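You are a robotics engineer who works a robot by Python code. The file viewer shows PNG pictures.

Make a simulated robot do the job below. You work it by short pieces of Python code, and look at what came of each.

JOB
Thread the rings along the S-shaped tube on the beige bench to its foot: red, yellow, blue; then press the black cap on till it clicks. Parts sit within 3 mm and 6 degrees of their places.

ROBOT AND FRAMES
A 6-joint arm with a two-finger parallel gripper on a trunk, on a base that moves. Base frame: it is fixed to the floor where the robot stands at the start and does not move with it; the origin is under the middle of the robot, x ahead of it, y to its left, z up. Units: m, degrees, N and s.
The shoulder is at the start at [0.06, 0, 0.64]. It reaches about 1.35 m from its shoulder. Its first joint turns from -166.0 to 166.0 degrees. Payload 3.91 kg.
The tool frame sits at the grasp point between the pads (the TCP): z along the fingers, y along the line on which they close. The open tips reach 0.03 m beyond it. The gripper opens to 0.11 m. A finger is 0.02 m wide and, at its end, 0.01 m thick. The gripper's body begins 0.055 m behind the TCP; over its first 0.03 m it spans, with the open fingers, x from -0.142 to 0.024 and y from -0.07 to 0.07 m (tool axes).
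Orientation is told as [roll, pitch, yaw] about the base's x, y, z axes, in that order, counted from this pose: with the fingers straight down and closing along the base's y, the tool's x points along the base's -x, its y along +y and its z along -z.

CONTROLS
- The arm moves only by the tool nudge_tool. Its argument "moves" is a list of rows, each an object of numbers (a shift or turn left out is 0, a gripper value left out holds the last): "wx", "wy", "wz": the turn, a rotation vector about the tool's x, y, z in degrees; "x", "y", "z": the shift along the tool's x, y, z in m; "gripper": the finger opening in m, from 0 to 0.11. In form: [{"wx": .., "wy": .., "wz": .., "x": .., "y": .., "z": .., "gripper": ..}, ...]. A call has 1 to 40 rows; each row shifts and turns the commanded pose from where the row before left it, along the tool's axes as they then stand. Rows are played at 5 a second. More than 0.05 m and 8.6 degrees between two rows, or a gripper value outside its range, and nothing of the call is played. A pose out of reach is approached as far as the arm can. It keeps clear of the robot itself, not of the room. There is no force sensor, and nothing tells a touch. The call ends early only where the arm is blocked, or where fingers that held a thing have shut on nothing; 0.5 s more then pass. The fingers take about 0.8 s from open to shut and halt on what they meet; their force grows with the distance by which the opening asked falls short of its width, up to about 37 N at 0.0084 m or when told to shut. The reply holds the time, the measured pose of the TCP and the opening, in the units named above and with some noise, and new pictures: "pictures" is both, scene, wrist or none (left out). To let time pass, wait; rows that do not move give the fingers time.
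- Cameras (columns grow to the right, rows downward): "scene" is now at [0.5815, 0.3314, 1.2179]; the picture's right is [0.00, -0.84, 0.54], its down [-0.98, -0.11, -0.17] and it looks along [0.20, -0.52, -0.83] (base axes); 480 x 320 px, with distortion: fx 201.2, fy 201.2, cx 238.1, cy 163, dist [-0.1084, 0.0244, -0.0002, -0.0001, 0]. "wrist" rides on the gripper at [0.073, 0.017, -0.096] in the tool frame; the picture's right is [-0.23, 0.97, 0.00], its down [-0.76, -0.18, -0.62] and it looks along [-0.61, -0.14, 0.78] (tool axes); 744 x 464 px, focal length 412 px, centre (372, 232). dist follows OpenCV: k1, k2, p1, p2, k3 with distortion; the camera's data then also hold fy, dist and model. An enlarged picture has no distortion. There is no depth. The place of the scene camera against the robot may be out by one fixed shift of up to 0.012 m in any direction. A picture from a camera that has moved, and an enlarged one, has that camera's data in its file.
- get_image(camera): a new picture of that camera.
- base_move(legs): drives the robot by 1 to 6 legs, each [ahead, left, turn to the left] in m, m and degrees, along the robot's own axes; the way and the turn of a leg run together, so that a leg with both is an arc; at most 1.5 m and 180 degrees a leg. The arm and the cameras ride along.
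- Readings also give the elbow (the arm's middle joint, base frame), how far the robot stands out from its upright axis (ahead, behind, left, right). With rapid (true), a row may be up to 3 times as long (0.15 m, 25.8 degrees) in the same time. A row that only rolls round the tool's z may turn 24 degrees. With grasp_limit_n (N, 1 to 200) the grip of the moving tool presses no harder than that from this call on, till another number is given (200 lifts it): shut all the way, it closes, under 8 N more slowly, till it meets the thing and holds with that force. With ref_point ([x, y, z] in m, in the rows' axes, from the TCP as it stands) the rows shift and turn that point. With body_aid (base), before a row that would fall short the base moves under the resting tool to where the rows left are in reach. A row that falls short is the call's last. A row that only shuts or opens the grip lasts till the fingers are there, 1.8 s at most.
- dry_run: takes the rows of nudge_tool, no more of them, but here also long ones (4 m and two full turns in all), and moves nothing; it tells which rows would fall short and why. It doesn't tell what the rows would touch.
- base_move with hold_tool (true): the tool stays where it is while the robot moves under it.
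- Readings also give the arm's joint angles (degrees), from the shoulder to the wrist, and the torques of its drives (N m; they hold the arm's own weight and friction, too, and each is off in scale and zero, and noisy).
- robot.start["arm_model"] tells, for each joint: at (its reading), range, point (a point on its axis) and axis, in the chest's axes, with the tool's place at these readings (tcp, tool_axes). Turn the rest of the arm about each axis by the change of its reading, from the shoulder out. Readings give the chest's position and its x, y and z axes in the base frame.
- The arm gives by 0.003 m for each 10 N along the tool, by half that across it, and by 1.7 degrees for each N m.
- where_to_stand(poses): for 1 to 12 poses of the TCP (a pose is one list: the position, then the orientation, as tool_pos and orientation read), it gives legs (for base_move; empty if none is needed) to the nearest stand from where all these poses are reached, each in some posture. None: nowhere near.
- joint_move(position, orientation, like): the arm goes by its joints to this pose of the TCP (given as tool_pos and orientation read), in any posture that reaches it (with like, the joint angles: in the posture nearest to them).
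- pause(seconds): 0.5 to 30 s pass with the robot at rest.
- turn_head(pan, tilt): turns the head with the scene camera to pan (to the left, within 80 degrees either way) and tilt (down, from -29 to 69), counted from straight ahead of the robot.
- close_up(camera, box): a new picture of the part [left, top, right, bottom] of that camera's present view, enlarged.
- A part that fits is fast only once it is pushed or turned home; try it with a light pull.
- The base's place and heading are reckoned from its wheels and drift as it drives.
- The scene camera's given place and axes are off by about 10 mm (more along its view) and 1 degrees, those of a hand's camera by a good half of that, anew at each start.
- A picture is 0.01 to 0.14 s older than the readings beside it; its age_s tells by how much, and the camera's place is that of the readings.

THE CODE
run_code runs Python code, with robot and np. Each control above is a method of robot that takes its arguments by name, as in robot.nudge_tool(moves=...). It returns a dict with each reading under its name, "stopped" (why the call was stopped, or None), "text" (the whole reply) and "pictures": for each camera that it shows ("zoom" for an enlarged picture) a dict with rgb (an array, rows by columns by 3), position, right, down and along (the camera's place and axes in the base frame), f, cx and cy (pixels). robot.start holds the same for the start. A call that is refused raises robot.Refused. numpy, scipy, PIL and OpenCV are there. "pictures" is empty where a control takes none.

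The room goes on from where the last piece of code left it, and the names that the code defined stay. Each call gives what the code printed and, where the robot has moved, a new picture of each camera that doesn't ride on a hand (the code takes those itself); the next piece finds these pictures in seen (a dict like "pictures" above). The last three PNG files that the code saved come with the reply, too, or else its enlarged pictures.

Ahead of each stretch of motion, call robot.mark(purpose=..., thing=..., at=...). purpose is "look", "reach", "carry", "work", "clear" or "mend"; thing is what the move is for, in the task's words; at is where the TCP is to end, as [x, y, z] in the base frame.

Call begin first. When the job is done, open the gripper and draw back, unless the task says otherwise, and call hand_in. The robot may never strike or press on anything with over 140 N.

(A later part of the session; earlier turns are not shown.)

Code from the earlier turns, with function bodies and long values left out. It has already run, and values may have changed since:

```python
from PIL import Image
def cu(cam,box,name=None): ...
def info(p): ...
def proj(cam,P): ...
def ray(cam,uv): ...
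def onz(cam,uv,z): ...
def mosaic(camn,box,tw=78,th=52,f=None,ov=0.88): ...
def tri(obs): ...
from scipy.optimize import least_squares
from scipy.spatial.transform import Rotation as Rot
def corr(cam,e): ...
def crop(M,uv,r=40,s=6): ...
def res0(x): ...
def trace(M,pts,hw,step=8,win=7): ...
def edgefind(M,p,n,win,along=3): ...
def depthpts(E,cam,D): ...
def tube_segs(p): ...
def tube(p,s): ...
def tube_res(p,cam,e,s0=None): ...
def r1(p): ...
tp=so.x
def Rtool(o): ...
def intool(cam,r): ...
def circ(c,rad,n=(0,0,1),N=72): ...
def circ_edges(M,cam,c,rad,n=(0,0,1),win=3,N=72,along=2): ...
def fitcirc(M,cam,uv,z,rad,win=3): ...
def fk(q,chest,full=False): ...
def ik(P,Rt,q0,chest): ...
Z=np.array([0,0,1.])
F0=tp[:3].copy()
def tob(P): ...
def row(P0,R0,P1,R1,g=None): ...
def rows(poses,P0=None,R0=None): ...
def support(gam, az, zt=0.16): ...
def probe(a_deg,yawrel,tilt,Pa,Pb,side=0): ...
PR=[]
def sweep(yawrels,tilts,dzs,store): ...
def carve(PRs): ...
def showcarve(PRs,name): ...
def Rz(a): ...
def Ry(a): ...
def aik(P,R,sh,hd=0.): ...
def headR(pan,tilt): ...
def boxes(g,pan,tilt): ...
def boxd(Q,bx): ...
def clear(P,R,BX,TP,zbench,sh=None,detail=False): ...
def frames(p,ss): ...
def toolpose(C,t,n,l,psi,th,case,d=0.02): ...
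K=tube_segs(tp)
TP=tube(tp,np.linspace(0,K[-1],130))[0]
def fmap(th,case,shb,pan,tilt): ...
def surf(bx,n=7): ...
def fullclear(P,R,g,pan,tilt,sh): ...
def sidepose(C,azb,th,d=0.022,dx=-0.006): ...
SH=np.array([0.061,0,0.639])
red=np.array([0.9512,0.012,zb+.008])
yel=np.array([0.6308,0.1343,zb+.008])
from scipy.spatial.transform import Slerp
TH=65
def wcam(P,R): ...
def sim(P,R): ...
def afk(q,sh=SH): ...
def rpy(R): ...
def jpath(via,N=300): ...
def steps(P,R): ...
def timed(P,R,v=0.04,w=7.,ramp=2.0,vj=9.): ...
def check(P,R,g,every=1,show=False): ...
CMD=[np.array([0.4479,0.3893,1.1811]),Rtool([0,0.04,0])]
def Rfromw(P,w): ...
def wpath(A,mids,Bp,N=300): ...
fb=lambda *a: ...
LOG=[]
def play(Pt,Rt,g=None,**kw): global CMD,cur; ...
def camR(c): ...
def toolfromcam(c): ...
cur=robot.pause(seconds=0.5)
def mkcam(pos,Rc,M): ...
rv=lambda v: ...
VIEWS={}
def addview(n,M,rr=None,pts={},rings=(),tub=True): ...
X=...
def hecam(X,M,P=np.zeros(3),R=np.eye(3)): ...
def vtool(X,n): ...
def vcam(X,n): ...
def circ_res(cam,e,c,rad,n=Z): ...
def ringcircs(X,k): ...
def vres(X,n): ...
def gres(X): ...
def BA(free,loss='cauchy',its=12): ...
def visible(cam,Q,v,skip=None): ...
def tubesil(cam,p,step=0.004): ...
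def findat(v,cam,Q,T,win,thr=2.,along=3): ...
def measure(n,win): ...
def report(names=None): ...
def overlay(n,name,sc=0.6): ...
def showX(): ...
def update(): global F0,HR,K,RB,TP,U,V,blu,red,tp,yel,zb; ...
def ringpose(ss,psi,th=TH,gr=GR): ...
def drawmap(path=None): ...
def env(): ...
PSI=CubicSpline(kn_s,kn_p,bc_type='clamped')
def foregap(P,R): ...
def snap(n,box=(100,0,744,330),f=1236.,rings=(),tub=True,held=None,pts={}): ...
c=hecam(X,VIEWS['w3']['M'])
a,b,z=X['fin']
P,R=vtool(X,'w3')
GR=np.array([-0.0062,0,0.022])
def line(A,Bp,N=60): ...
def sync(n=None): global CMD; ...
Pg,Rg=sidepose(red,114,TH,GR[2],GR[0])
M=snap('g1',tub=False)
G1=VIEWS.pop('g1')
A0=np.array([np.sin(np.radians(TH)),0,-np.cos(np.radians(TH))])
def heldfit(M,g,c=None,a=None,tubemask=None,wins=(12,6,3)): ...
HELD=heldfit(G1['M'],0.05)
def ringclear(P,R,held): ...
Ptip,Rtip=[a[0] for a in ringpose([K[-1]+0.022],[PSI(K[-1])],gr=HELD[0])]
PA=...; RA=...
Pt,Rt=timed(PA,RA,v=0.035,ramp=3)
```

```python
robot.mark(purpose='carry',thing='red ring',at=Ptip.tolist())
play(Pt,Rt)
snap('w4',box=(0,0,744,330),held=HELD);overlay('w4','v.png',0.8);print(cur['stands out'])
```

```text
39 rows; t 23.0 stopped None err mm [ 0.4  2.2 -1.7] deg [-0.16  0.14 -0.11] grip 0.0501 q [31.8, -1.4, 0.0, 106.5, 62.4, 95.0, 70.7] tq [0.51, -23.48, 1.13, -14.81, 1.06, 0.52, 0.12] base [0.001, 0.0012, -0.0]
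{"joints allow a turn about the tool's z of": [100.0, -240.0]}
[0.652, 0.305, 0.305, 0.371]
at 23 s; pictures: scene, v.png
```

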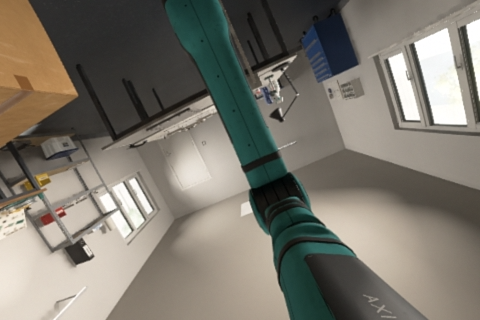

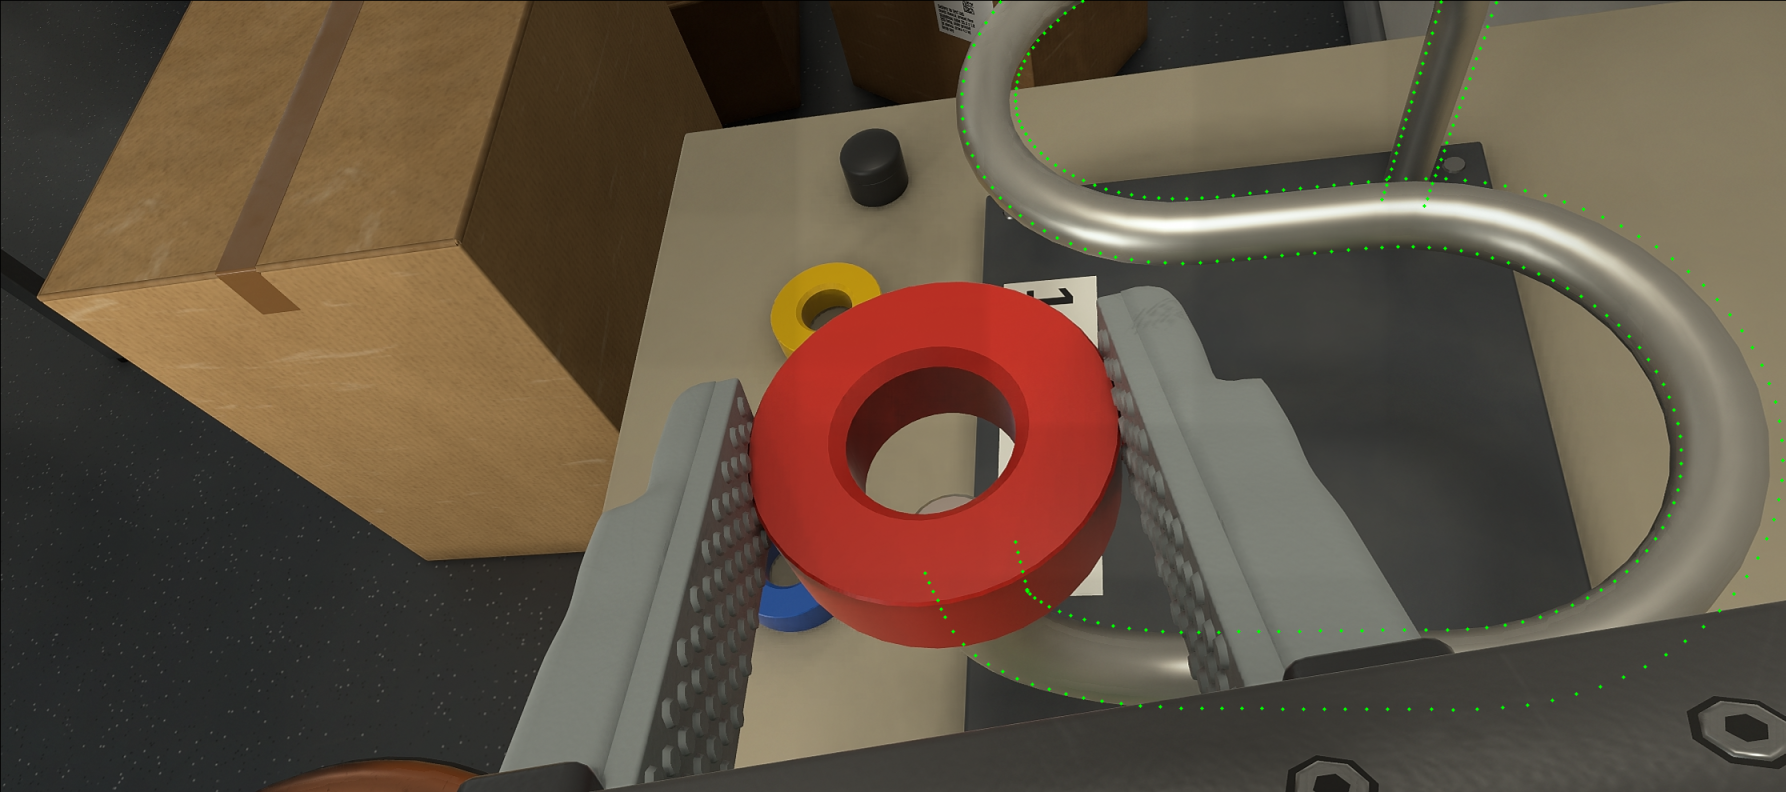

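```python
before=[[np.array([0.4479,0.3893,1.1811]),Rtool([0,0.04,0])],LOG[0][0],[np.array([0.8505,0.1142,1.0736]),Rtool([-34.1,26.3,37.6])],list(vtool(X,'w3')),[np.array(LOG[3][1]['tool_pos']),rv(X['ob'])@Rtool(LOG[3][1]['orientation'])]]
REL=[(b[1].T@(l[0][0]-b[0]),b[1].T@l[0][1]) for b,l in zip(before,LOG)]
def integ(y):
    P,R=before[0][0]+y[:3],rv(y[3:])@before[0][1];o=[];poses=[]
    for (d,Rr),l in zip(REL,LOG):
        P=P+R@d;R=R@Rr;poses.append((P,R));o.append(np.r_[(l[1]['tool_pos']-P)*1000,np.degrees(Rot.from_matrix(Rtool(l[1]['orientation'])@R.T).as_rotvec())])
    return np.array(o),poses
print(integ(np.zeros(6))[0].round(2))
so=least_squares(lambda y:np.r_[(integ(y)[0]/[.5,.5,.5,.15,.15,.15]).ravel(),y[:3]/0.0005,y[3:]/0.003],np.zeros(6),x_scale=0.001);print(so.x*1000);print(integ(so.x)[0].round(2))
VIEWS['w4']['pts']={'A':(1454/.8,164/.8),'lab3':(1096.5/.8,276/.8),'lab2':(1102.5/.8,594/.8)};VIEWS['w4']['rings']=['yel']
BA(['vw4','he'],loss='lin')
for win in(12,7,4,3):
    measure('w4',win);SD=BA(list(X))
report();showX();update();overlay('w4','v.png',0.8);
H2=heldfit(VIEWS['w4']['M'],0.05,*HELD,wins=(4,3))
```

```text
[[-1.32 -0.33  0.86  0.16  0.18 -0.23]
 [-1.75 -1.26  0.76  0.2  -0.01  0.05]
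 [-1.87  0.06  0.51  0.26 -0.09 -0.2 ]
 [-2.62  0.15  0.22  0.19  0.12  0.18]
 [-0.92 -0.16 -1.08  0.05  0.3   0.16]]
[-0.9946 -0.2594  0.9696  2.3414  0.411  -1.2941]
[[-0.17  0.05  0.21  0.02  0.16 -0.15]
 [-0.35 -0.74  0.6   0.07 -0.03  0.12]
 [-0.27  0.21  0.61  0.13 -0.11 -0.13]
 [-1.    0.22  0.33  0.06  0.1   0.25]
 [ 0.8  -0.   -0.78 -0.08  0.27  0.24]]
s0 [ 13.7   7.3   6.1 -25.8 -17.1 -10.1] tube:348/0.12 redto:48/0.18 redti:32/0.16 redbo:20/0.25 redbi:7/0.08 yelto:48/0.20 yelti:32/0.15 yelbo:17/0.06 yelbi:11/0.09 bluto:48/0.12 bluti:32/0.12 blubo:19/0.05 blubi:10/0.09
s2 [  7.8   3.7   9.2 -26.3 -18.5 -10.8] tube:98/0.11
w0 [ 0.1  0.2 -0.2  0.6 -0.2 -0.1] tube:23/0.05 bluto:48/0.07 bluti:32/0.06 blubo:20/0.06 blubi:10/0.05
w1 [ 0.1  0.4  0.3 -0.5 -0.3  0.9] tube:247/0.14 redto:32/0.12 redti:28/0.14 redbo:19/0.08 redbi:6/0.43 yelto:28/0.13 yelti:22/0.12 yelbo:5/0.34 yelbi:10/0.09
w2 [-0.2 -0.3 -0.1 -0.4  0.6 -0.1] tube:73/0.20 redto:48/0.11 redti:32/0.10 redbo:18/0.07 redbi:11/0.10
w3 [-0.6  0.1 -0.4  0.   0.2 -0. ] tube:13/0.06 redto:48/0.17 redti:32/0.08 redbo:8/0.15 redbi:12/0.12
w4 [ 0.6 -0.3  0.4  0.6 -0.2 -0.5] tube:186/0.18 yelto:27/0.06 yelti:15/0.07
he [-0.002  -0.0051 -0.0024 -0.0015 -0.0053  0.0063] [0.4 0.2 0.6 0.9 0.9 0.8]
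tube [0.8496 0.031  0.8104 0.1346 0.0401 2.6407 0.0497 0.0598 3.1361 0.0405 0.0598 3.1344 0.0497 0.0401 0.0275 0.0159] [0.3 0.3 0.6 0.3 0.3 1.4 0.3 0.1 1.7 0.3 0.1 2.2 0.3 0.2 0.3 0. ]
zb [0.8009] [0.6]
ring [0.0259 0.0119 0.0152 0.0016] [0.  0.  0.1 0. ]
red [ 0.9495 -0.0003] [0.4 0.4]
yel [0.6282 0.125 ] [0.4 0.3]
blu [0.5658 0.0177] [0.3 0.3]
fin [0.0096 0.0554 0.0294] [0.1 0.3 0.5]
ob [ 0.0011 -0.0001  0.0008] [0.9 0.9 1.4]
zp [0.0004 0.0003] [0.3 0.2]
held [-5.7  -0.09 21.39] theta 64.8 side 0.2 n 96 res 0.13
at 23 s; pictures: v.png
```

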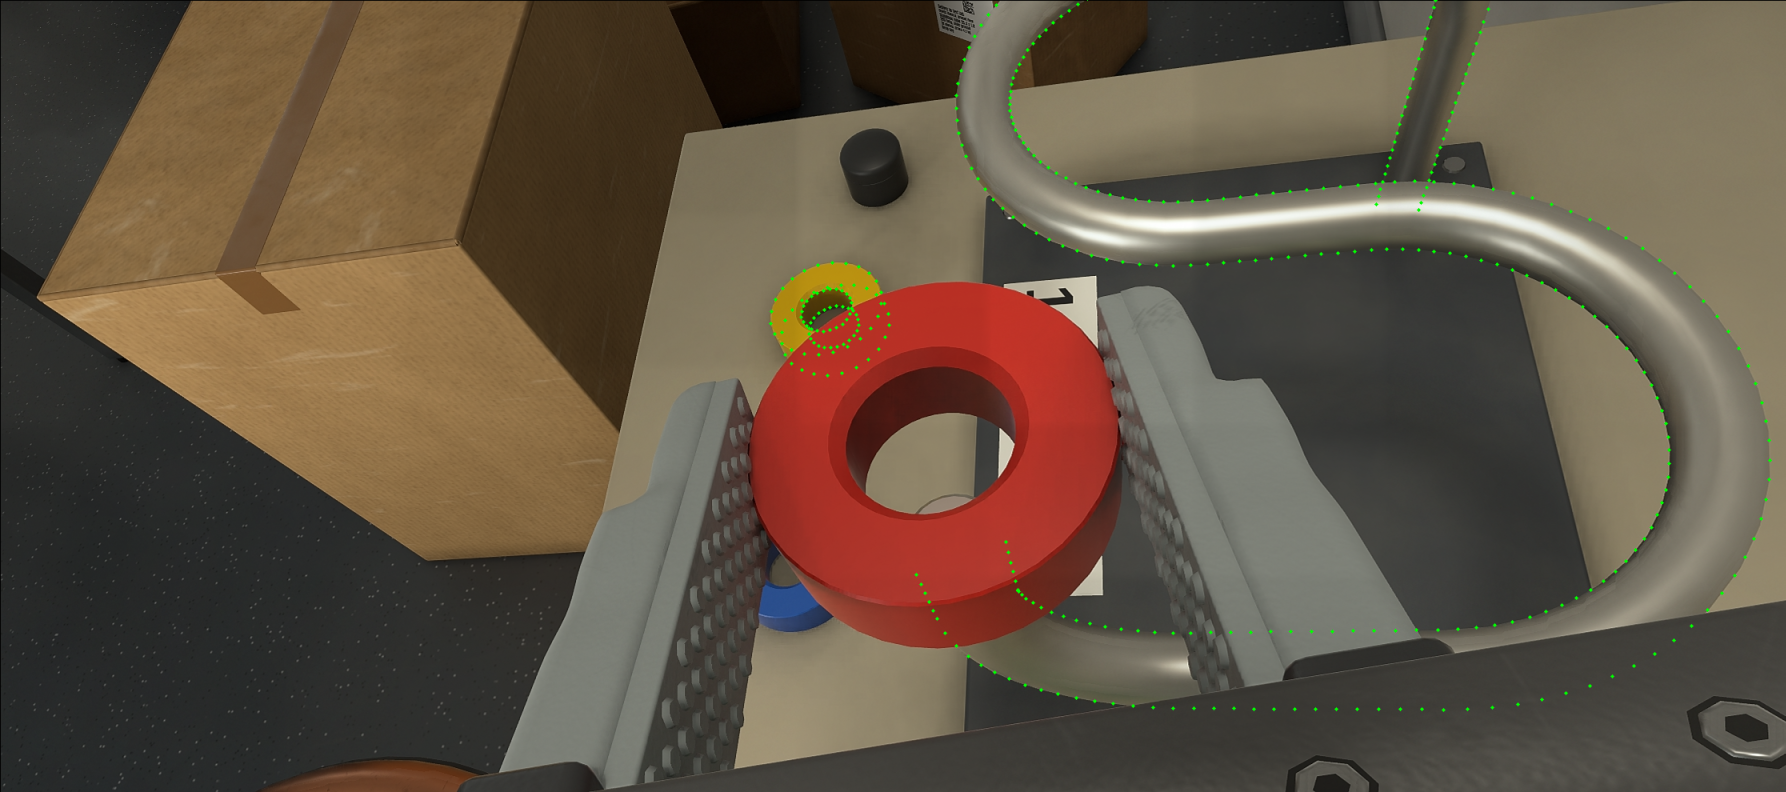

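```python
HELD=H2;CMD=list(integ(so.x)[1][-1])
def ringpose(ss,psi,held):
    c,a=held;C,t,n,l=frames(tp,ss);P,R=toolpose(C,t,n,l,np.asarray(psi,float),np.degrees(np.arctan2(a[0],-a[2])),-1,0.);return P-R@c,R
def thread(s0,s1,off=np.zeros(3),w=4.,v=0.008,blend=0.01,go=True):
    sd=np.linspace(s0,s1,500);P,R=ringpose(sd,PSI(np.clip(sd,0,0.8)),HELD);P=P+off
    k=np.clip(1-(s0-sd)/blend,0,1);k=k*k*(3-2*k);dP=CMD[0]-P[0];dR=Rot.from_matrix(CMD[1]@R[0].T).as_rotvec()
    P=P+k[:,None]*dP;R=Rot.from_rotvec(k[:,None]*dR).as_matrix()@R
    Pt,Rt=timed(P,R,v=v,w=w,ramp=3,vj=w*1.4);print('start shift',(dP*1000).round(1),'rows',len(Pt))
    if go:
        d=robot.dry_run(moves=rows(list(zip(Pt,Rt)),*CMD))['text'];assert d.startswith('every'),d
        play(Pt,Rt)
    return Pt,Rt
def where(n,fit=True):
    global HELD
    v=VIEWS[n]
    for win in(12,6,3):
        measure(n,win);BA(['v'+n])
    report([n]);P,R=vtool(X,n);sT=np.linspace(0,K[-1],1500);C,T=tube(tp,sT)
    H=heldfit(v['M'],0.05,*HELD,tubemask=(C[::3]-P)@R,wins=(8,4,3));c=P+R@H[0];i=np.linalg.norm(C-c,axis=1).argmin()
    print('s',sT[i].round(4),'ring-tube mm',((c-C[i])*1000).round(1),'tilt',np.degrees(np.arccos(min(1,(R@H[1])@T[i]))).round(1),'seen-cmd',((P-CMD[0])*1000).round(1));return H
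robot.mark(purpose='carry',thing='red ring along the tube',at=ringpose([0.0085],[PSI(0.0085)],HELD)[0][0].tolist())
S_=[K[-1]+0.022,0.655]
thread(S_[0],S_[1])
snap('w5',box=(0,0,744,330),held=HELD);H=where('w5');overlay('w5','v.png',0.7);
```

```text
start shift [ 0.3  1.5 -0.9] rows 34
34 rows; t 30.1 stopped None err mm [ 0.3  0.3 -0.3] deg [0.29 0.21 0.17] grip 0.0501 q [31.7, -5.1, 0.0, 124.2, 85.9, 62.5, -32.4] tq [-1.2, -18.81, 0.91, -15.71, 1.13, 0.53, -0.17] base [0.001, 0.0012, -0.0]
{"joints allow a turn about the tool's z of": [200.0, -140.0]}
w5 [-0.3  0.6  0.2 -1.   0.2 -0.2] tube:49/0.21
held [-5.65 -0.09 21.37] theta 64.9 side 0.1 n 50 res 0.21
s 0.6555 ring-tube mm [ 0.3  0.7 -0.1] tilt 0.4 seen-cmd [-0.   0.8 -0.1]
at 30 s; pictures: scene, v.png
```

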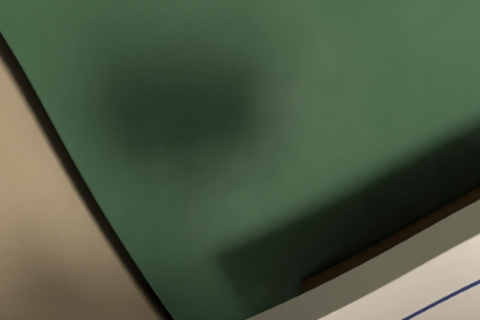

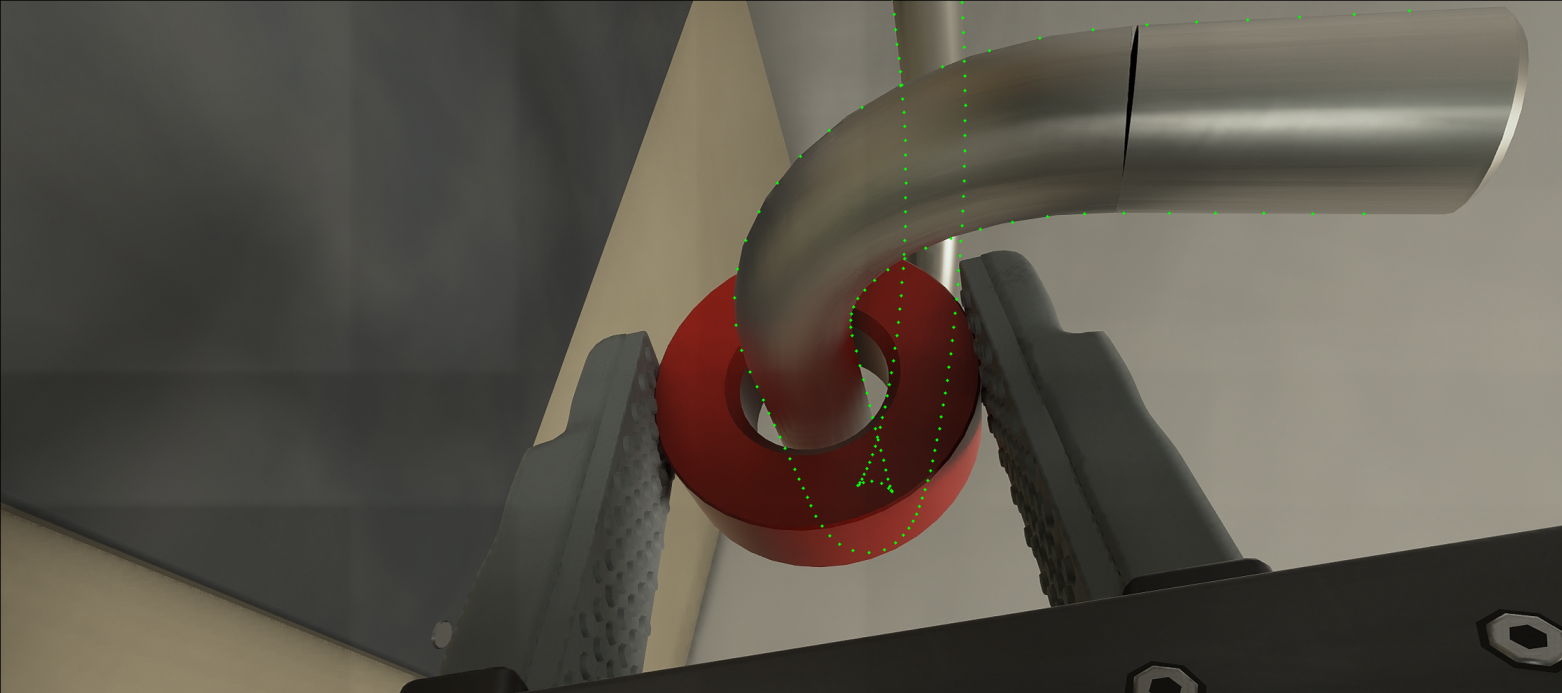

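```python
def splits(s0,s1,n,w,v):
    sd=np.linspace(s0,s1,1000);P,R=ringpose(sd,PSI(np.clip(sd,0,0.8)),HELD);dp,da=steps(P,R);dq=np.abs(np.diff(aik(P,R,SH)[0],axis=0)).max(1)
    c=np.r_[0,np.cumsum(np.maximum(np.maximum(dp/v,da/w),dq/(1.4*w)))];print('cost',c[-1]);return np.interp(np.linspace(0,c[-1],n+1),c,sd)
S_=splits(0.655,0.04,3,5.5,0.01);print(S_)
thread(S_[0],S_[1],w=5.5,v=0.01)
snap('w6',box=(0,0,744,330),held=HELD);H=where('w6');overlay('w6','v.png',0.7);
```

```text
cost 107.71027658226741
[0.655  0.4503 0.2434 0.04  ]
start shift [0. 0. 0.] rows 39
39 rows; t 38.3 stopped None err mm [-0.1  0.1 -0.6] deg [0.21 0.04 0.07] grip 0.0501 q [8.9, 19.2, 0.0, 79.2, 12.3, 103.9, -144.2] tq [-1.5, -45.3, 0.36, -15.27, 0.23, 0.48, 0.02] base [0.001, 0.0012, -0.0]
{"joints allow a turn about the tool's z of": [300.0, -10.0]}
w6 [ 1.  -0.2  0.4  1.4  2.1 -0.7] tube:146/0.20
held [-5.6  -0.1  21.38] theta 64.9 side 0.2 n 54 res 0.16
s 0.4509 ring-tube mm [ 0.4  0.4 -0.1] tilt 0.6 seen-cmd [ 0.9 -0.1 -0.2]
at 38 s; pictures: scene, v.png
```

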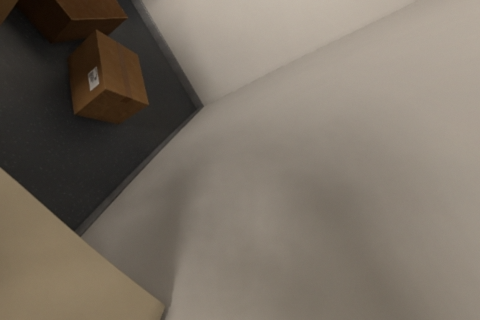

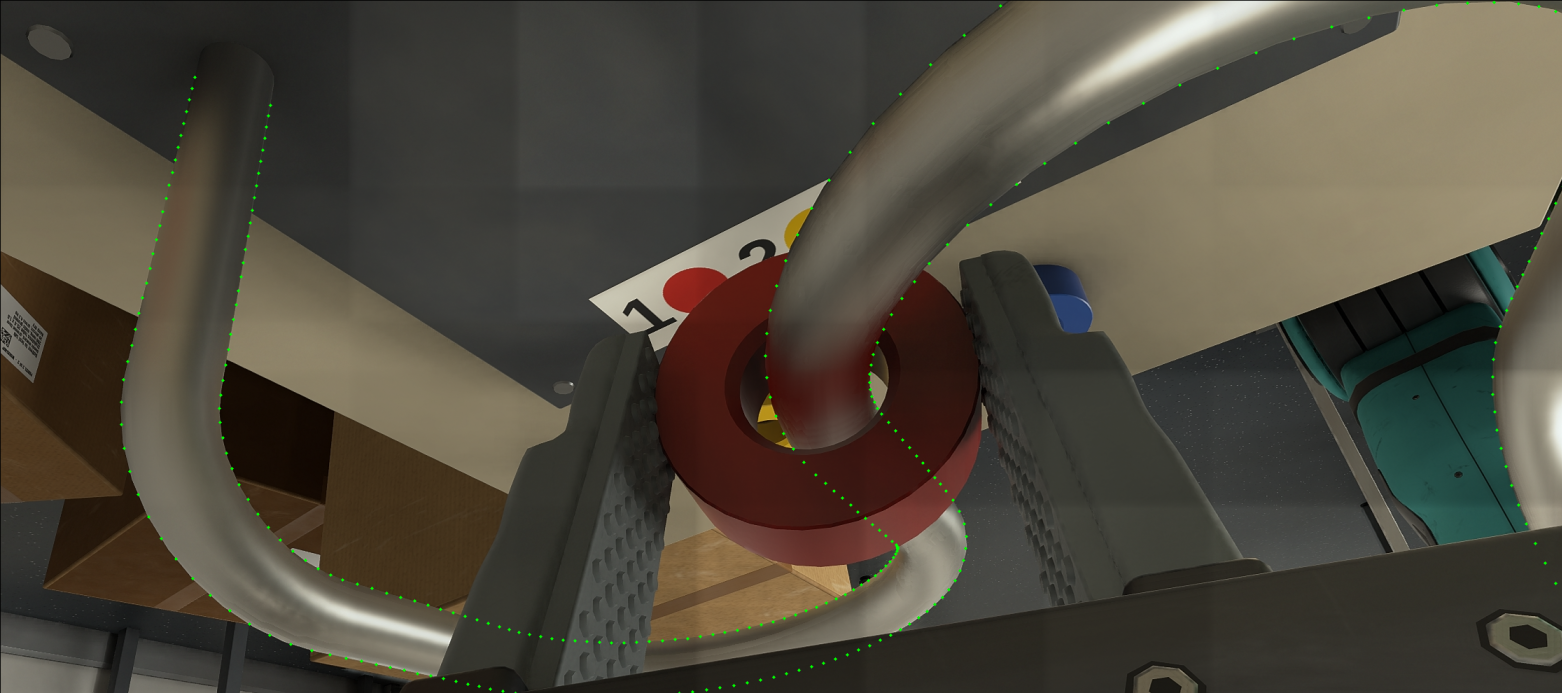

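```python
O,gx,gy,gz=carve(PR);G=np.stack(np.meshgrid(gx,gy,gz,indexing='ij'),-1)[O];G=G[(G[:,0]>0.03)&(G[:,2]>-0.155)]
from scipy.spatial import cKDTree
kt=cKDTree(G);sd=np.linspace(0.37,0.26,23)
for dpsi in(0,-5,-10):
    P,R=ringpose(sd,PSI(sd)+dpsi,HELD);tipp=TP[-14:]
    print(dpsi,np.array([kt.query((tipp-p)@r_)[0].min()-0.008 for p,r_ in zip(P,R)]).round(3),min(kt.query((TP[:-14]-p)@r_)[0].min()-0.008 for p,r_ in zip(P,R)))
P,R=ringpose(sd,PSI(sd),HELD);tip=tube(tp,K[-1])[0][0]
print(np.array([(tip-p)@r_ for p,r_ in zip(P,R)])[6:18])
```

```text
0 [0.094 0.087 0.081 0.076 0.072 0.068 0.064 0.06  0.054 0.046 0.04  0.033 0.027 0.023 0.025 0.033 0.043 0.053 0.066 0.081 0.097 0.112 0.125] 0.03925682984450158
-5 [0.101 0.094 0.088 0.083 0.079 0.076 0.073 0.068 0.061 0.053 0.046 0.038 0.031 0.025 0.024 0.03  0.039 0.048 0.06  0.074 0.09  0.105 0.118] 0.03311195103663339
-10 [0.107 0.101 0.095 0.09  0.086 0.083 0.081 0.076 0.069 0.06  0.052 0.044 0.036 0.028 0.025 0.027 0.034 0.043 0.053 0.067 0.083 0.097 0.111] 0.02666196874996072
[[ 0.0812  0.1056 -0.059 ]
 [ 0.0914  0.0968 -0.0656]
 [ 0.1003  0.0869 -0.0728]
 [ 0.108   0.0761 -0.0804]
 [ 0.1145  0.0643 -0.0882]
 [ 0.1197  0.0514 -0.0962]
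 [ 0.1237  0.0374 -0.104 ]
 [ 0.1267  0.0223 -0.1112]
 [ 0.1287  0.0062 -0.1175]
 [ 0.13   -0.011  -0.1224]
 [ 0.1306 -0.029  -0.1257]
 [ 0.1307 -0.0477 -0.1271]]
at 38 s; pictures: none, as the robot has not moved
```

```python
thread(S_[1],S_[2],w=5.5,v=0.01)
snap('w7',box=(0,0,744,330),held=HELD);H=where('w7');overlay('w7','v.png',0.7);
```

```text
start shift [0. 0. 0.] rows 39
39 rows; t 47.3 stopped None err mm [ 2.5 -0.2  0.3] deg [-0.06 -0.05 -0.64] grip 0.0501 q [-12.9, -0.5, 0.0, 105.0, -23.4, 53.7, 14.0] tq [-0.56, -26.34, -0.1, -15.99, -0.53, -0.67, -0.08] base [0.001, 0.0012, -0.0]
{"joints allow a turn about the tool's z of": [150.0, -180.0]}
w7 [-1.4  0.1 -0.3 -0.8  0.8 -0.2] tube:110/0.29
held [-5.47 -0.09 21.44] theta 64.8 side 0.2 n 54 res 0.13
s 0.2428 ring-tube mm [ 0.2 -0.3 -0.1] tilt 0.2 seen-cmd [ 1.1 -0.1  0. ]
at 47 s; pictures: scene, v.png
```

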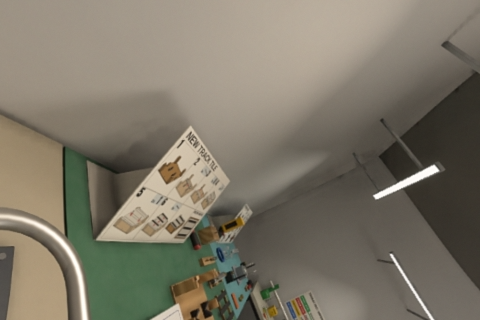

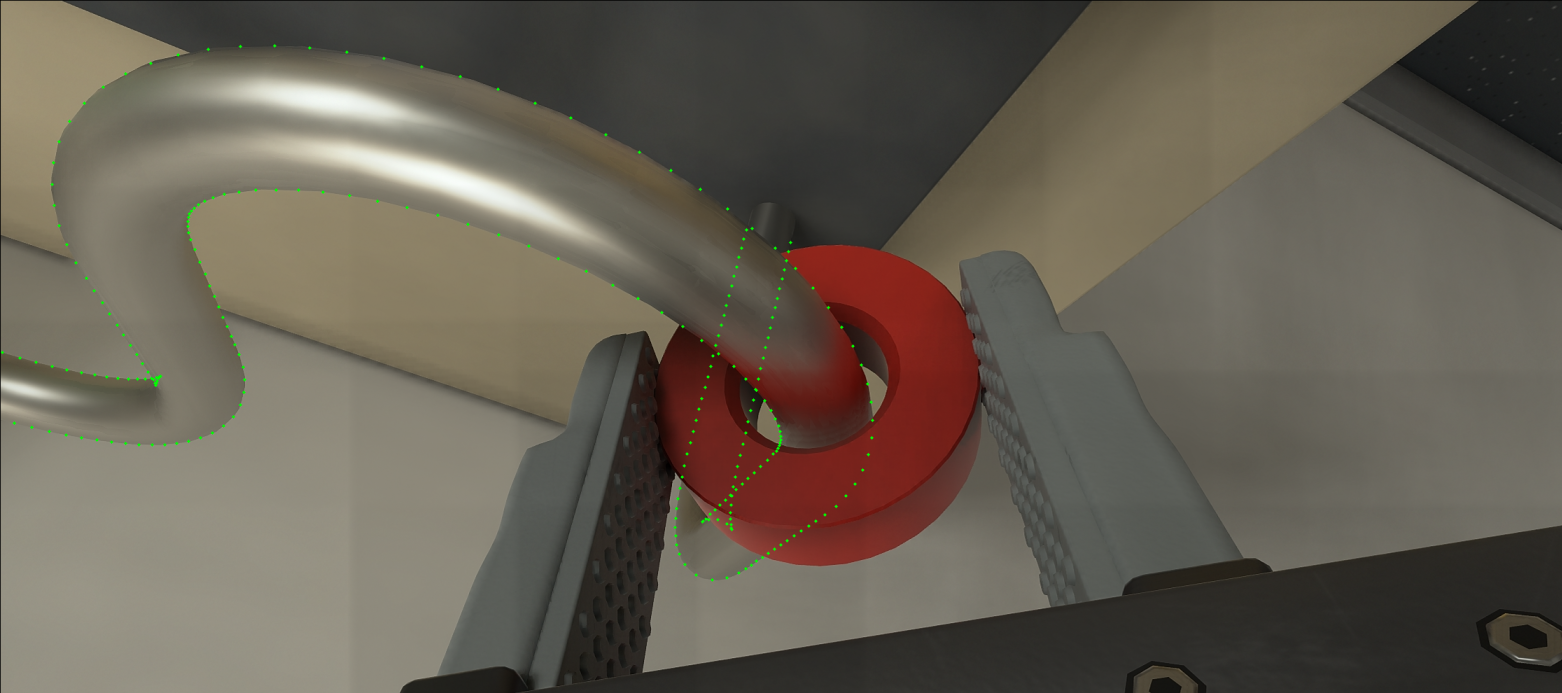

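```python
thread(S_[2],S_[3],w=5.5,v=0.01)
snap('w8',box=(0,0,744,330),held=HELD);H=where('w8');overlay('w8','v.png',0.7);
```

```text
start shift [0. 0. 0.] rows 39
39 rows; t 55.4 stopped None err mm [ 0.6 -0.8  0.7] deg [ 0.11 -0.12 -0.36] grip 0.0501 q [-14.9, 31.2, 0.0, 81.0, -53.5, 105.4, -55.1] tq [-0.47, -54.6, 0.59, -15.57, -1.18, 0.67, 0.0] base [0.001, 0.0012, -0.0]
{"joints allow a turn about the tool's z of": [210.0, -100.0]}
w8 [ 0.4  0.1  0.7 -0.2  1.3  0. ] tube:31/0.19
held [-5.39 -0.08 21.39] theta 64.9 side -0.0 n 49 res 0.09
s 0.0417 ring-tube mm [ 0.9 -0.8 -0.1] tilt 0.2 seen-cmd [ 1.  -0.7  1.4]
at 55 s; pictures: scene, v.png
```

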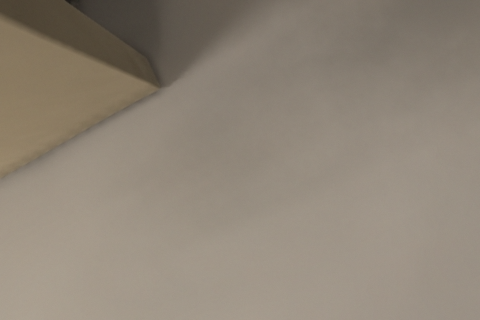

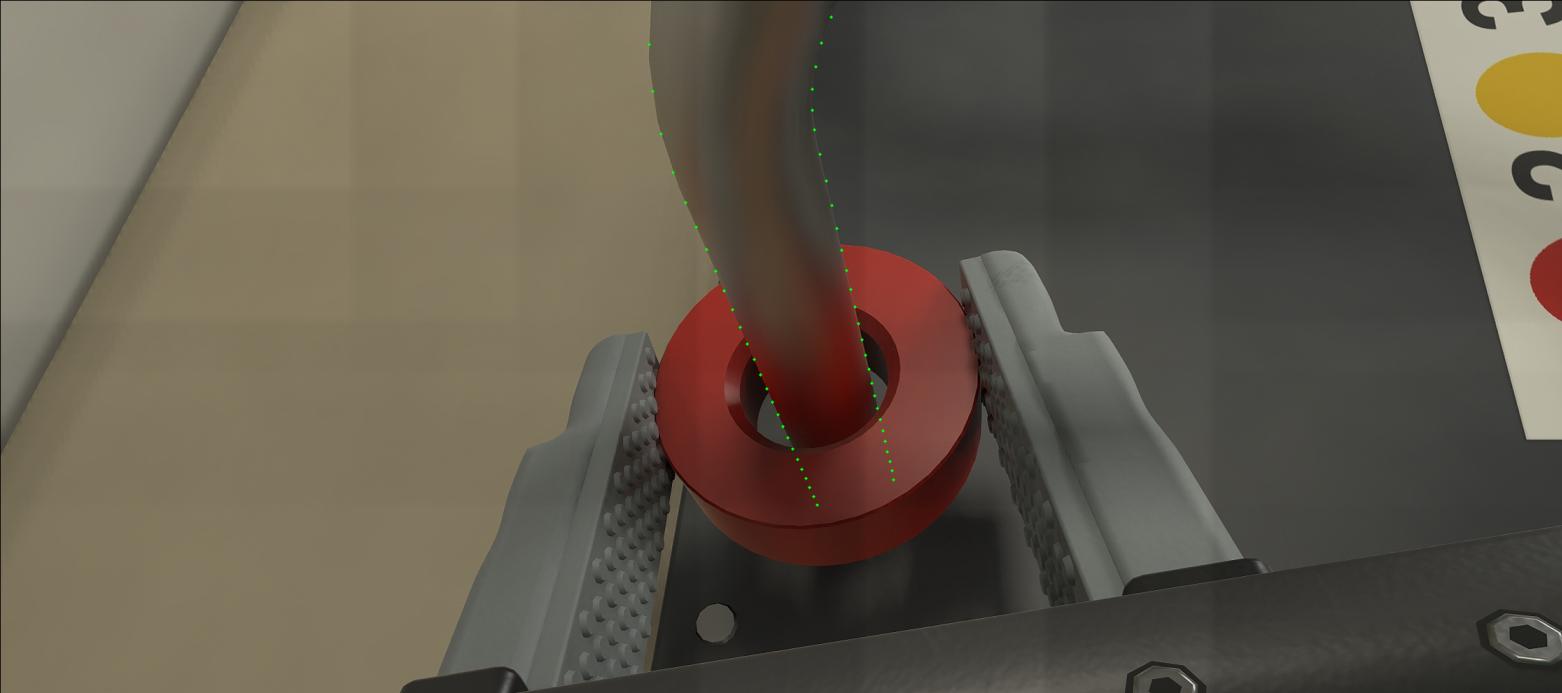

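```python
VIEWS['w8']['pts']={'A':(715/.7,622.5/.7),'lab3':(1526.5/.7,439/.7)};VIEWS['w6']['pts']={'A':(49/.7,43/.7),'B':(563/.7,388/.7),'lab3':(589/.7,299/.7)}
VIEWS['w7']['P']=VIEWS['w7']['P']+[-0.0014,0,0];X['vw7'][0]+=0.0014
SD=BA(list(X))
for n in VIEWS: measure(n,3)
SD=BA(list(X));update();showX();print({n:(X['v'+n]*1000).round(1) for n in VIEWS});HELD=where('w8')
```

```text
he [-0.0016 -0.005  -0.0028 -0.0022 -0.0053  0.006 ] [0.2 0.1 0.3 0.6 0.6 0.6]
tube [0.8493 0.031  0.8105 0.1347 0.04   2.6415 0.0498 0.0598 3.1362 0.0404 0.0599 3.1347 0.0497 0.0401 0.0275 0.016 ] [0.2 0.2 0.3 0.2 0.1 1.1 0.1 0.1 1.4 0.2 0.1 1.6 0.2 0.1 0.3 0. ]
zb [0.8009] [0.3]
ring [0.0259 0.0119 0.0152 0.0016] [0.  0.  0.1 0. ]
red [ 0.9493 -0.0002] [0.3 0.3]
yel [0.6278 0.1249] [0.2 0.2]
blu [0.5654 0.0175] [0.2 0.2]
fin [0.0097 0.0556 0.0296] [0.1 0.2 0.4]
ob [0.0013 0.0009 0.0007] [0.7 0.6 1.1]
zp [0.0004 0.0003] [0.2 0.2]
{'s0': array([ 14. ,   7.7,   5.7, -25.7, -17.3, -10.5]), 's2': array([  8.1,   4.2,   9.1, -25.9, -18.2, -11. ]), 'w0': array([ 0. ,  0.2, -0.2,  0.7, -0.1, -0.1]), 'w1': array([-0.1,  0.3,  0.3, -0.3, -0.5,  1. ]), 'w2': array([-0.2, -0.4, -0.2, -0.7,  0.2, -0.4]), 'w3': array([-0.7, -0. , -0.7, -0.3, -0.2,  0.1]), 'w4': array([ 0.5, -0.4,  0.1,  1.1, -0.9, -0.1]), 'w5': array([-0.2,  0.2,  0.3, -0.6, -0.3,  0.1]), 'w6': array([ 0.4,  0. ,  0.4,  0.6,  1.3, -0.5]), 'w7': array([ 0.1,  0. , -0.4, -0.7,  0.7, -0. ]), 'w8': array([0.1, 0.1, 0.4, 0.6, 0.1, 0.1])}
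w8 [0.1 0.1 0.4 0.6 0.1 0.1] tube:30/0.28
held [-5.09 -0.03 21.03] theta 64.9 side -0.0 n 51 res 0.1
s 0.0418 ring-tube mm [ 0.9 -0.6  0. ] tilt 0.3 seen-cmd [ 0.7 -0.7  1.1]
at 55 s; pictures: none, as the robot has not moved
```

```python
OFF=np.array([-0.0008,0.0006,-0.0010])
Pt,Rt=thread(0.0412,0.0087,off=OFF,v=0.008,blend=0.02,go=False)
robot.mark(purpose='carry',thing='red ring to the foot of the tube',at=Pt[-1].tolist())
play(np.r_[Pt,Pt[-1:],Pt[-1:]],np.r_[Rt,Rt[-1:],Rt[-1:]],[None]*(len(Pt)+1)+[0.07])
snap('w9',box=(0,0,744,330),held=HELD);H=where('w9');overlay('w9','v.png',0.7);
```

```text
start shift [ 1.  -0.6  0.5] rows 8
10 rows; t 57.6 stopped None err mm [ 2.5 -0.5  0.4] deg [ 0.18 -0.05 -0.34] grip 0.0705 q [-14.9, 32.3, 0.0, 82.8, -52.9, 103.7, -52.7] tq [-0.12, -55.76, 0.79, -14.42, -1.05, 0.58, 0.01] base [0.001, 0.0012, -0.0]
{"joints allow a turn about the tool's z of": [210.0, -100.0]}
w9 [-0.9 -0.4  0.  -0.2 -0.8 -0.1] tube:30/0.14
held [-5.16  0.42 21.05] theta 64.7 side -0.1 n 55 res 0.1
s 0.0081 ring-tube mm [ 0.3 -0.  -0.2] tilt 0.1 seen-cmd [ 1.6 -0.8  0.4]
at 58 s; pictures: scene, v.png
```

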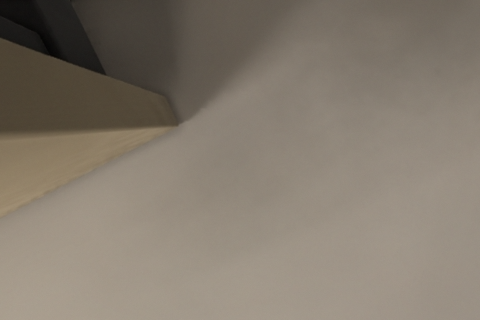

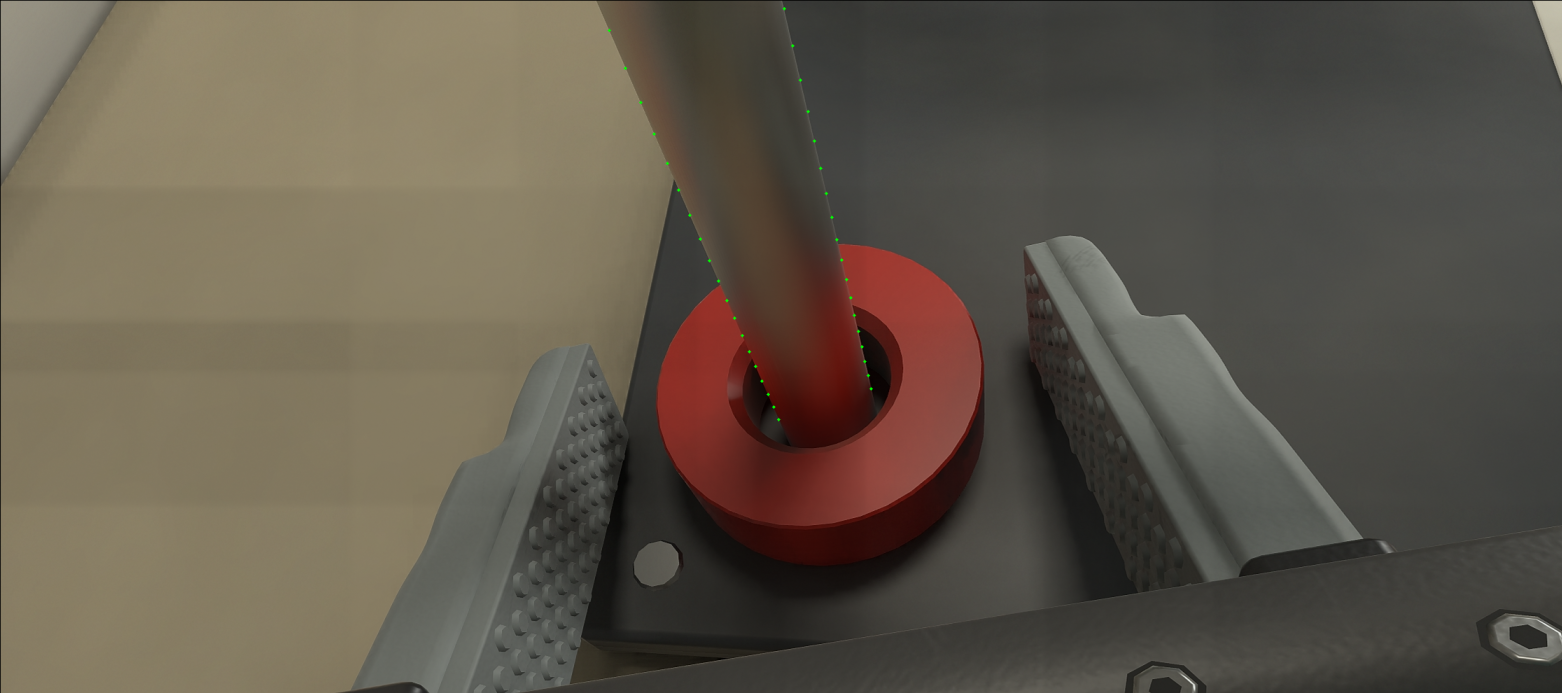

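```python
capc,e=tri([(vcam(X,'s0'),(488,895)),(vcam(X,'w0'),(1119,671)),(vcam(X,'w1'),(1524,272)),(vcam(X,'w4'),(874/.8,167/.8))]);print(capc,e,tob(capc))
env0=env
def env():
    E=env0();c=tob(capc)[0];E['cap']=(np.array([c[0],c[1],0.008]),np.eye(3),np.array([.016,.016,.02]));return E
def fingerclear(P,R,g,obj):
    BX=boxes(g,-80,15);Q=np.einsum('nij,nki->nkj',R,obj[None]-P[:,None]);return np.minimum(boxd(Q,BX['f1']),boxd(Q,BX['f2'])).min(1)
GR=np.array([-0.0063,0,0.0222])
Pg,Rg=sidepose(yel,183,TH,GR[2],GR[0]);print(fullclear(Pg,Rg,0.072,-80,15,SH)[0],fullclear(Pg,Rg,0.072,-80,15,SH)[1][:6])
Ppre=Pg+0.025*Z-0.008*Rg[:,2]
PA,RA=wpath(CMD,[(CMD[0]-0.04*CMD[1][:,2]+0.008*Z,CMD[1]),(fb(-0.06,0.085,0.085),None),(fb(-0.17,0.075,0.115),None),(fb(-0.255,0.005,0.085),None)],(Ppre,Rg))
Pt,Rt=timed(PA,RA,v=0.03,ramp=3);check(Pt,Rt,0.07,1,True)
stack=lambda n:np.concatenate([circ(F0+Z*z,0.026,N=24) for z in np.arange(0,0.016*n+.001,0.004)])
print(fingerclear(Pt,Rt,0.07,stack(1)).round(3)[:6])
print(robot.dry_run(moves=rows(list(zip(Pt,Rt)),*CMD))['text'])
```

```text
[0.6825 0.195  0.8115] [0.0005, 0.0003, 0.0004, 0.0003] [[-0.225   0.0639  0.001 ]]
[-29.0298  -4.8016 135.8451 -91.9599  47.7256 -56.2731] [(0.0233, 'body-bench'), (0.0237, 'head-bench'), (0.0242, 'palm-bench'), (0.0374, 'neck-bench'), (0.0446, 'palm-leg'), (0.0547, 'head-leg')]
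0 [-0.005  0.021  0.024] [-15.  33.  82. -53. 104. -53.] [(0.0205, 'head-bench'), (0.0214, 'neck-bench')]
1 [-0.007  0.032  0.032] [-16.  33.  81. -53. 105. -54.] [(0.0268, 'f1'), (0.0273, 'f2')]
2 [-0.012  0.051  0.045] [-17.  34.  79. -53. 107. -54.] [(0.032, 'f2'), (0.0333, 'f1')]
3 [-0.027  0.068  0.062] [-19.  33.  78. -53. 107. -55.] [(0.0416, 'f2'), (0.0515, 'f1')]
4 [-0.047  0.08   0.077] [-20.  31.  79. -54. 106. -56.] [(0.0536, 'f2'), (0.0636, 'f1')]
5 [-0.071  0.088  0.09 ] [-22.  29.  82. -55. 105. -57.] [(0.0563, 'f1'), (0.0683, 'f2')]
6 [-0.097  0.091  0.101] [-24.  26.  85. -56. 103. -57.] [(0.0529, 'f1'), (0.0781, 'f2')]
7 [-0.124  0.089  0.109] [-27.  23.  90. -58. 100. -58.] [(0.0533, 'f1'), (0.0772, 'f2')]
8 [-0.151  0.082  0.113] [-29.  19.  95. -61.  96. -59.] [(0.0558, 'f1'), (0.0748, 'f2')]
9 [-0.177  0.072  0.115] [-30.  15. 100. -63.  92. -59.] [(0.0598, 'f1'), (0.0741, 'f2')]
10 [-0.199  0.059  0.114] [-32.  12. 106. -66.  88. -60.] [(0.0595, 'head-bench'), (0.0633, 'neck-bench')]
11 [-0.218  0.045  0.111] [-33.   8. 111. -69.  83. -60.] [(0.0434, 'head-bench'), (0.0584, 'neck-bench')]
12 [-0.234  0.031  0.105] [-34.   4. 116. -72.  78. -60.] [(0.0361, 'head-bench'), (0.0528, 'neck-bench')]
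13 [-0.247  0.017  0.096] [-34.   1. 121. -75.  72. -61.] [(0.0342, 'head-bench'), (0.0512, 'neck-bench')]
14 [-0.256  0.004  0.084] [-34.  -2. 125. -79.  66. -61.] [(0.0305, 'head-bench'), (0.0541, 'neck-bench')]
15 [-0.261 -0.008  0.068] [-33.  -4. 129. -82.  60. -61.] [(0.0312, 'head-bench'), (0.058, 'neck-bench')]
16 [-0.263 -0.018  0.054] [-31.  -6. 132. -86.  53. -61.] [(0.0377, 'head-bench'), (0.059, 'neck-bench')]
17 [-0.264 -0.023  0.045] [-30.  -7. 134. -87.  50. -61.] [(0.0403, 'head-bench'), (0.0552, 'body-bench')]
18 [-0.264 -0.025  0.042] [-30.  -7. 134. -88.  48. -61.] [(0.0411, 'head-bench'), (0.0526, 'body-bench')]
q [-34.  -7.  78. -88.  48. -61.] [-15.  34. 134. -53. 107. -53.] clear [((0.0205, 0), 'head-bench'), ((0.0214, 0), 'neck-bench'), ((0.0264, 0), 'f2'), ((0.0268, 1), 'f1'), ((0.0331, 0), 'body-bench'), ((0.0339, 0), 'palm-plate')]
[0.008 0.01  0.021 0.039 0.059 0.08 ]
every row is in reach
at 58 s; pictures: scene
```

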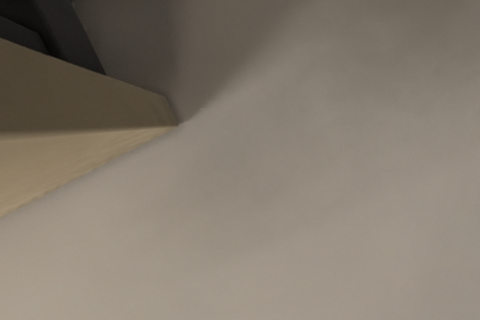

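```python
robot.mark(purpose='reach',thing='yellow ring',at=Pg.tolist())
play(Pt,Rt)
snap('y1',box=(0,0,744,330),rings=['yel'],tub=False)
def loc(n,wins=(12,7,4,3)):
    for win in wins:
        measure(n,win);BA(['v'+n])
    report([n]);P,R=vtool(X,n);print('seen-cmd',((P-CMD[0])*1000).round(1),np.degrees(Rot.from_matrix(R@CMD[1].T).as_rotvec()).round(2));return P,R
P,R=loc('y1');overlay('y1','v.png',0.7);
```

```text
19 rows; t 62.1 stopped None err mm [3.3 1.4 1.6] deg [ 0.12  0.05 -0.67] grip 0.0705 q [-29.9, -7.0, 0.0, 134.1, -87.5, 48.9, -61.4] tq [-0.98, -16.04, 0.82, -13.83, -0.87, 0.42, 0.03] base [0.001, 0.0012, -0.0]
{"joints allow a turn about the tool's z of": [230.0, -110.0]}
y1 [-1.1 -0.5 -0.8 -0.2  0.5 -0.2] yelto:45/0.15 yelti:32/0.11 yelbo:5/0.05 yelbi:12/0.09
seen-cmd [2.2 0.9 0.8] [ 0.19  0.13 -0.64]
at 62 s; pictures: scene, v.png
```

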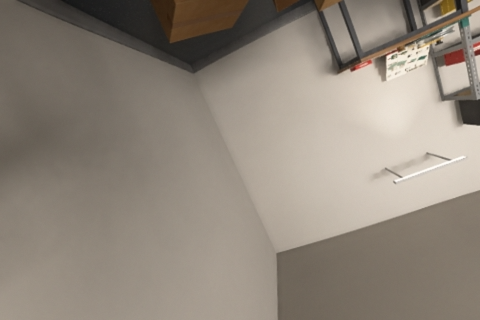

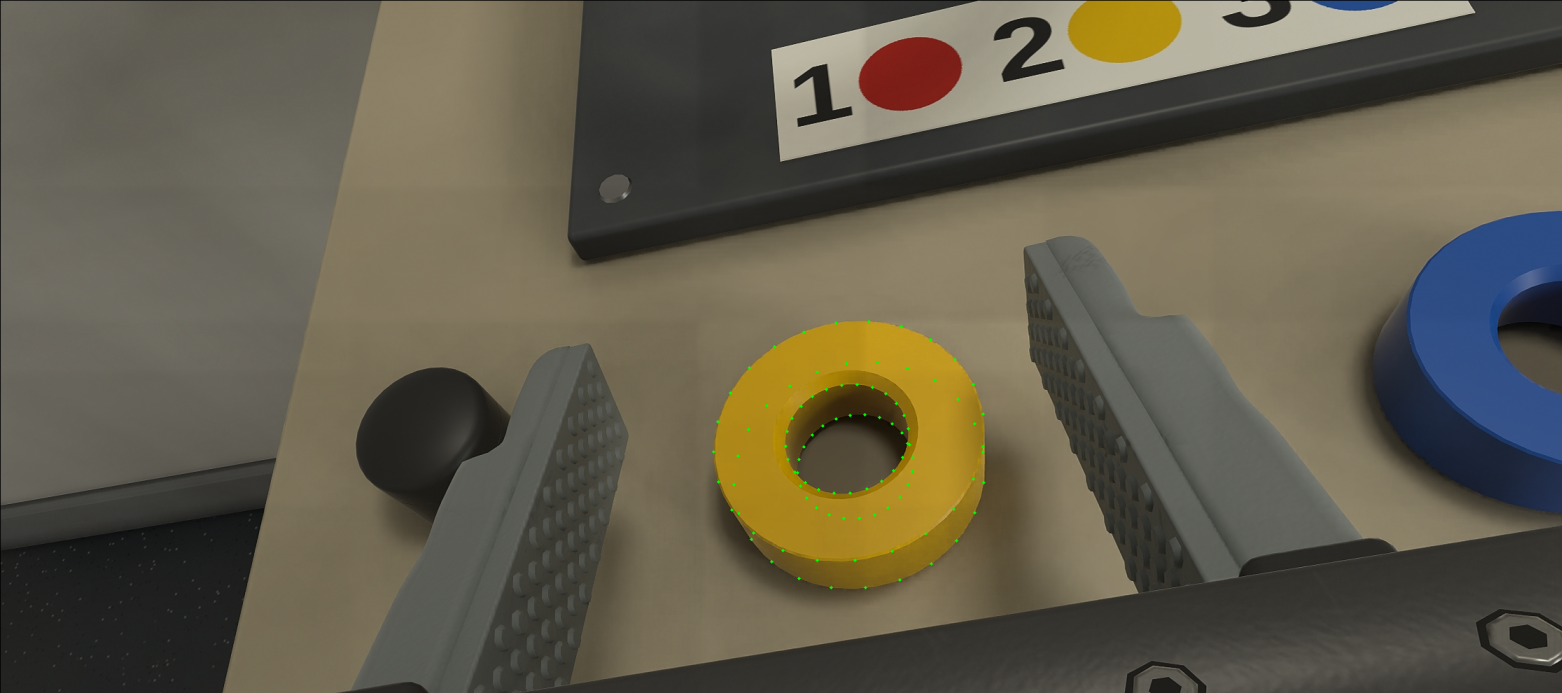

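```python
VIEWS['y1']['pts']={'B':(614.5/.7,188/.7),'lab3':(771/.7,49.5/.7),'lab4':(780/.7,160.5/.7),'lab1':(1475/.7,12/.7)};VIEWS['w9']['pts']={'A':(656/.7,563/.7)}
SD=BA(list(X));update();showX()
def cmdof(n):
    return [l[0] for l in LOG if l[1] is VIEWS[n]['M']['r']][0]
HIST=[('w4',list(integ(so.x)[1][-1]))]+[(n,cmdof(n)) for n in('w5','w6','w7','w8','w9','y1')]
def drift(HIST,wt=None):
    c0=HIST[-1][1][0]
    def f(y):
        o=[]
        for n,(Pc,Rc) in HIST:
            P,R=vtool(X,n);D=rv(y[3:]);o.append(np.r_[(P-(c0+y[:3]+D@(Pc-c0)))*1000,np.degrees(Rot.from_matrix(R@(D@Rc).T).as_rotvec())])
        return np.array(o)
    print(f(np.zeros(6)).round(2));y=least_squares(lambda y:(f(y)/[.5,.5,.5,.15,.15,.15]).ravel(),np.zeros(6),x_scale=0.001).x;print('fit',y[:3]*1000,np.degrees(y[3:]));print(f(y).round(2));return y
y=drift(HIST)
```

```text
he [-0.0017 -0.0051 -0.0027 -0.0022 -0.0052  0.006 ] [0.2 0.1 0.3 0.6 0.6 0.6]
tube [0.8495 0.0311 0.8104 0.1347 0.0401 2.6413 0.0497 0.0598 3.1361 0.0404 0.0599 3.1346 0.0497 0.0401 0.0275 0.016 ] [0.2 0.2 0.3 0.2 0.1 1.1 0.1 0.1 1.4 0.2 0.1 1.6 0.2 0.1 0.3 0. ]
zb [0.801] [0.3]
ring [0.0259 0.0119 0.0152 0.0016] [0.  0.  0.1 0. ]
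red [ 0.9495 -0.0002] [0.3 0.3]
yel [0.6281 0.125 ] [0.2 0.2]
blu [0.5656 0.0177] [0.2 0.2]
fin [0.0097 0.0555 0.0294] [0.1 0.2 0.4]
ob [0.0013 0.0007 0.0004] [0.6 0.6 1.1]
zp [0.0005 0.0003] [0.2 0.2]
[[ 1.47 -0.22 -0.58  0.06  0.27  0.26]
 [ 0.17  0.73 -0.04  0.32  0.24  0.2 ]
 [ 0.6   0.12 -0.26  0.33  0.16  0.06]
 [ 1.32 -0.12 -0.02 -0.03  0.04 -0.62]
 [ 0.96 -0.68  1.29  0.24 -0.06 -0.37]
 [ 1.79 -0.76  0.46  0.25 -0.06 -0.32]
 [ 2.44  1.05  1.    0.15  0.08 -0.64]]
fit [1.7928 0.7761 0.8647] [ 0.1997  0.0544 -0.2504]
[[ 0.64 -0.31 -0.53 -0.13  0.22  0.51]
 [-0.48  0.45  0.12  0.12  0.19  0.45]
 [-0.4   0.44 -0.25  0.13  0.11  0.31]
 [-0.35 -0.01 -0.59 -0.23 -0.02 -0.37]
 [-0.45 -0.32  0.98  0.04 -0.12 -0.12]
 [ 0.4  -0.53  0.14  0.05 -0.11 -0.07]
 [ 0.65  0.27  0.14 -0.05  0.03 -0.39]]
at 62 s; pictures: none, as the robot has not moved
```

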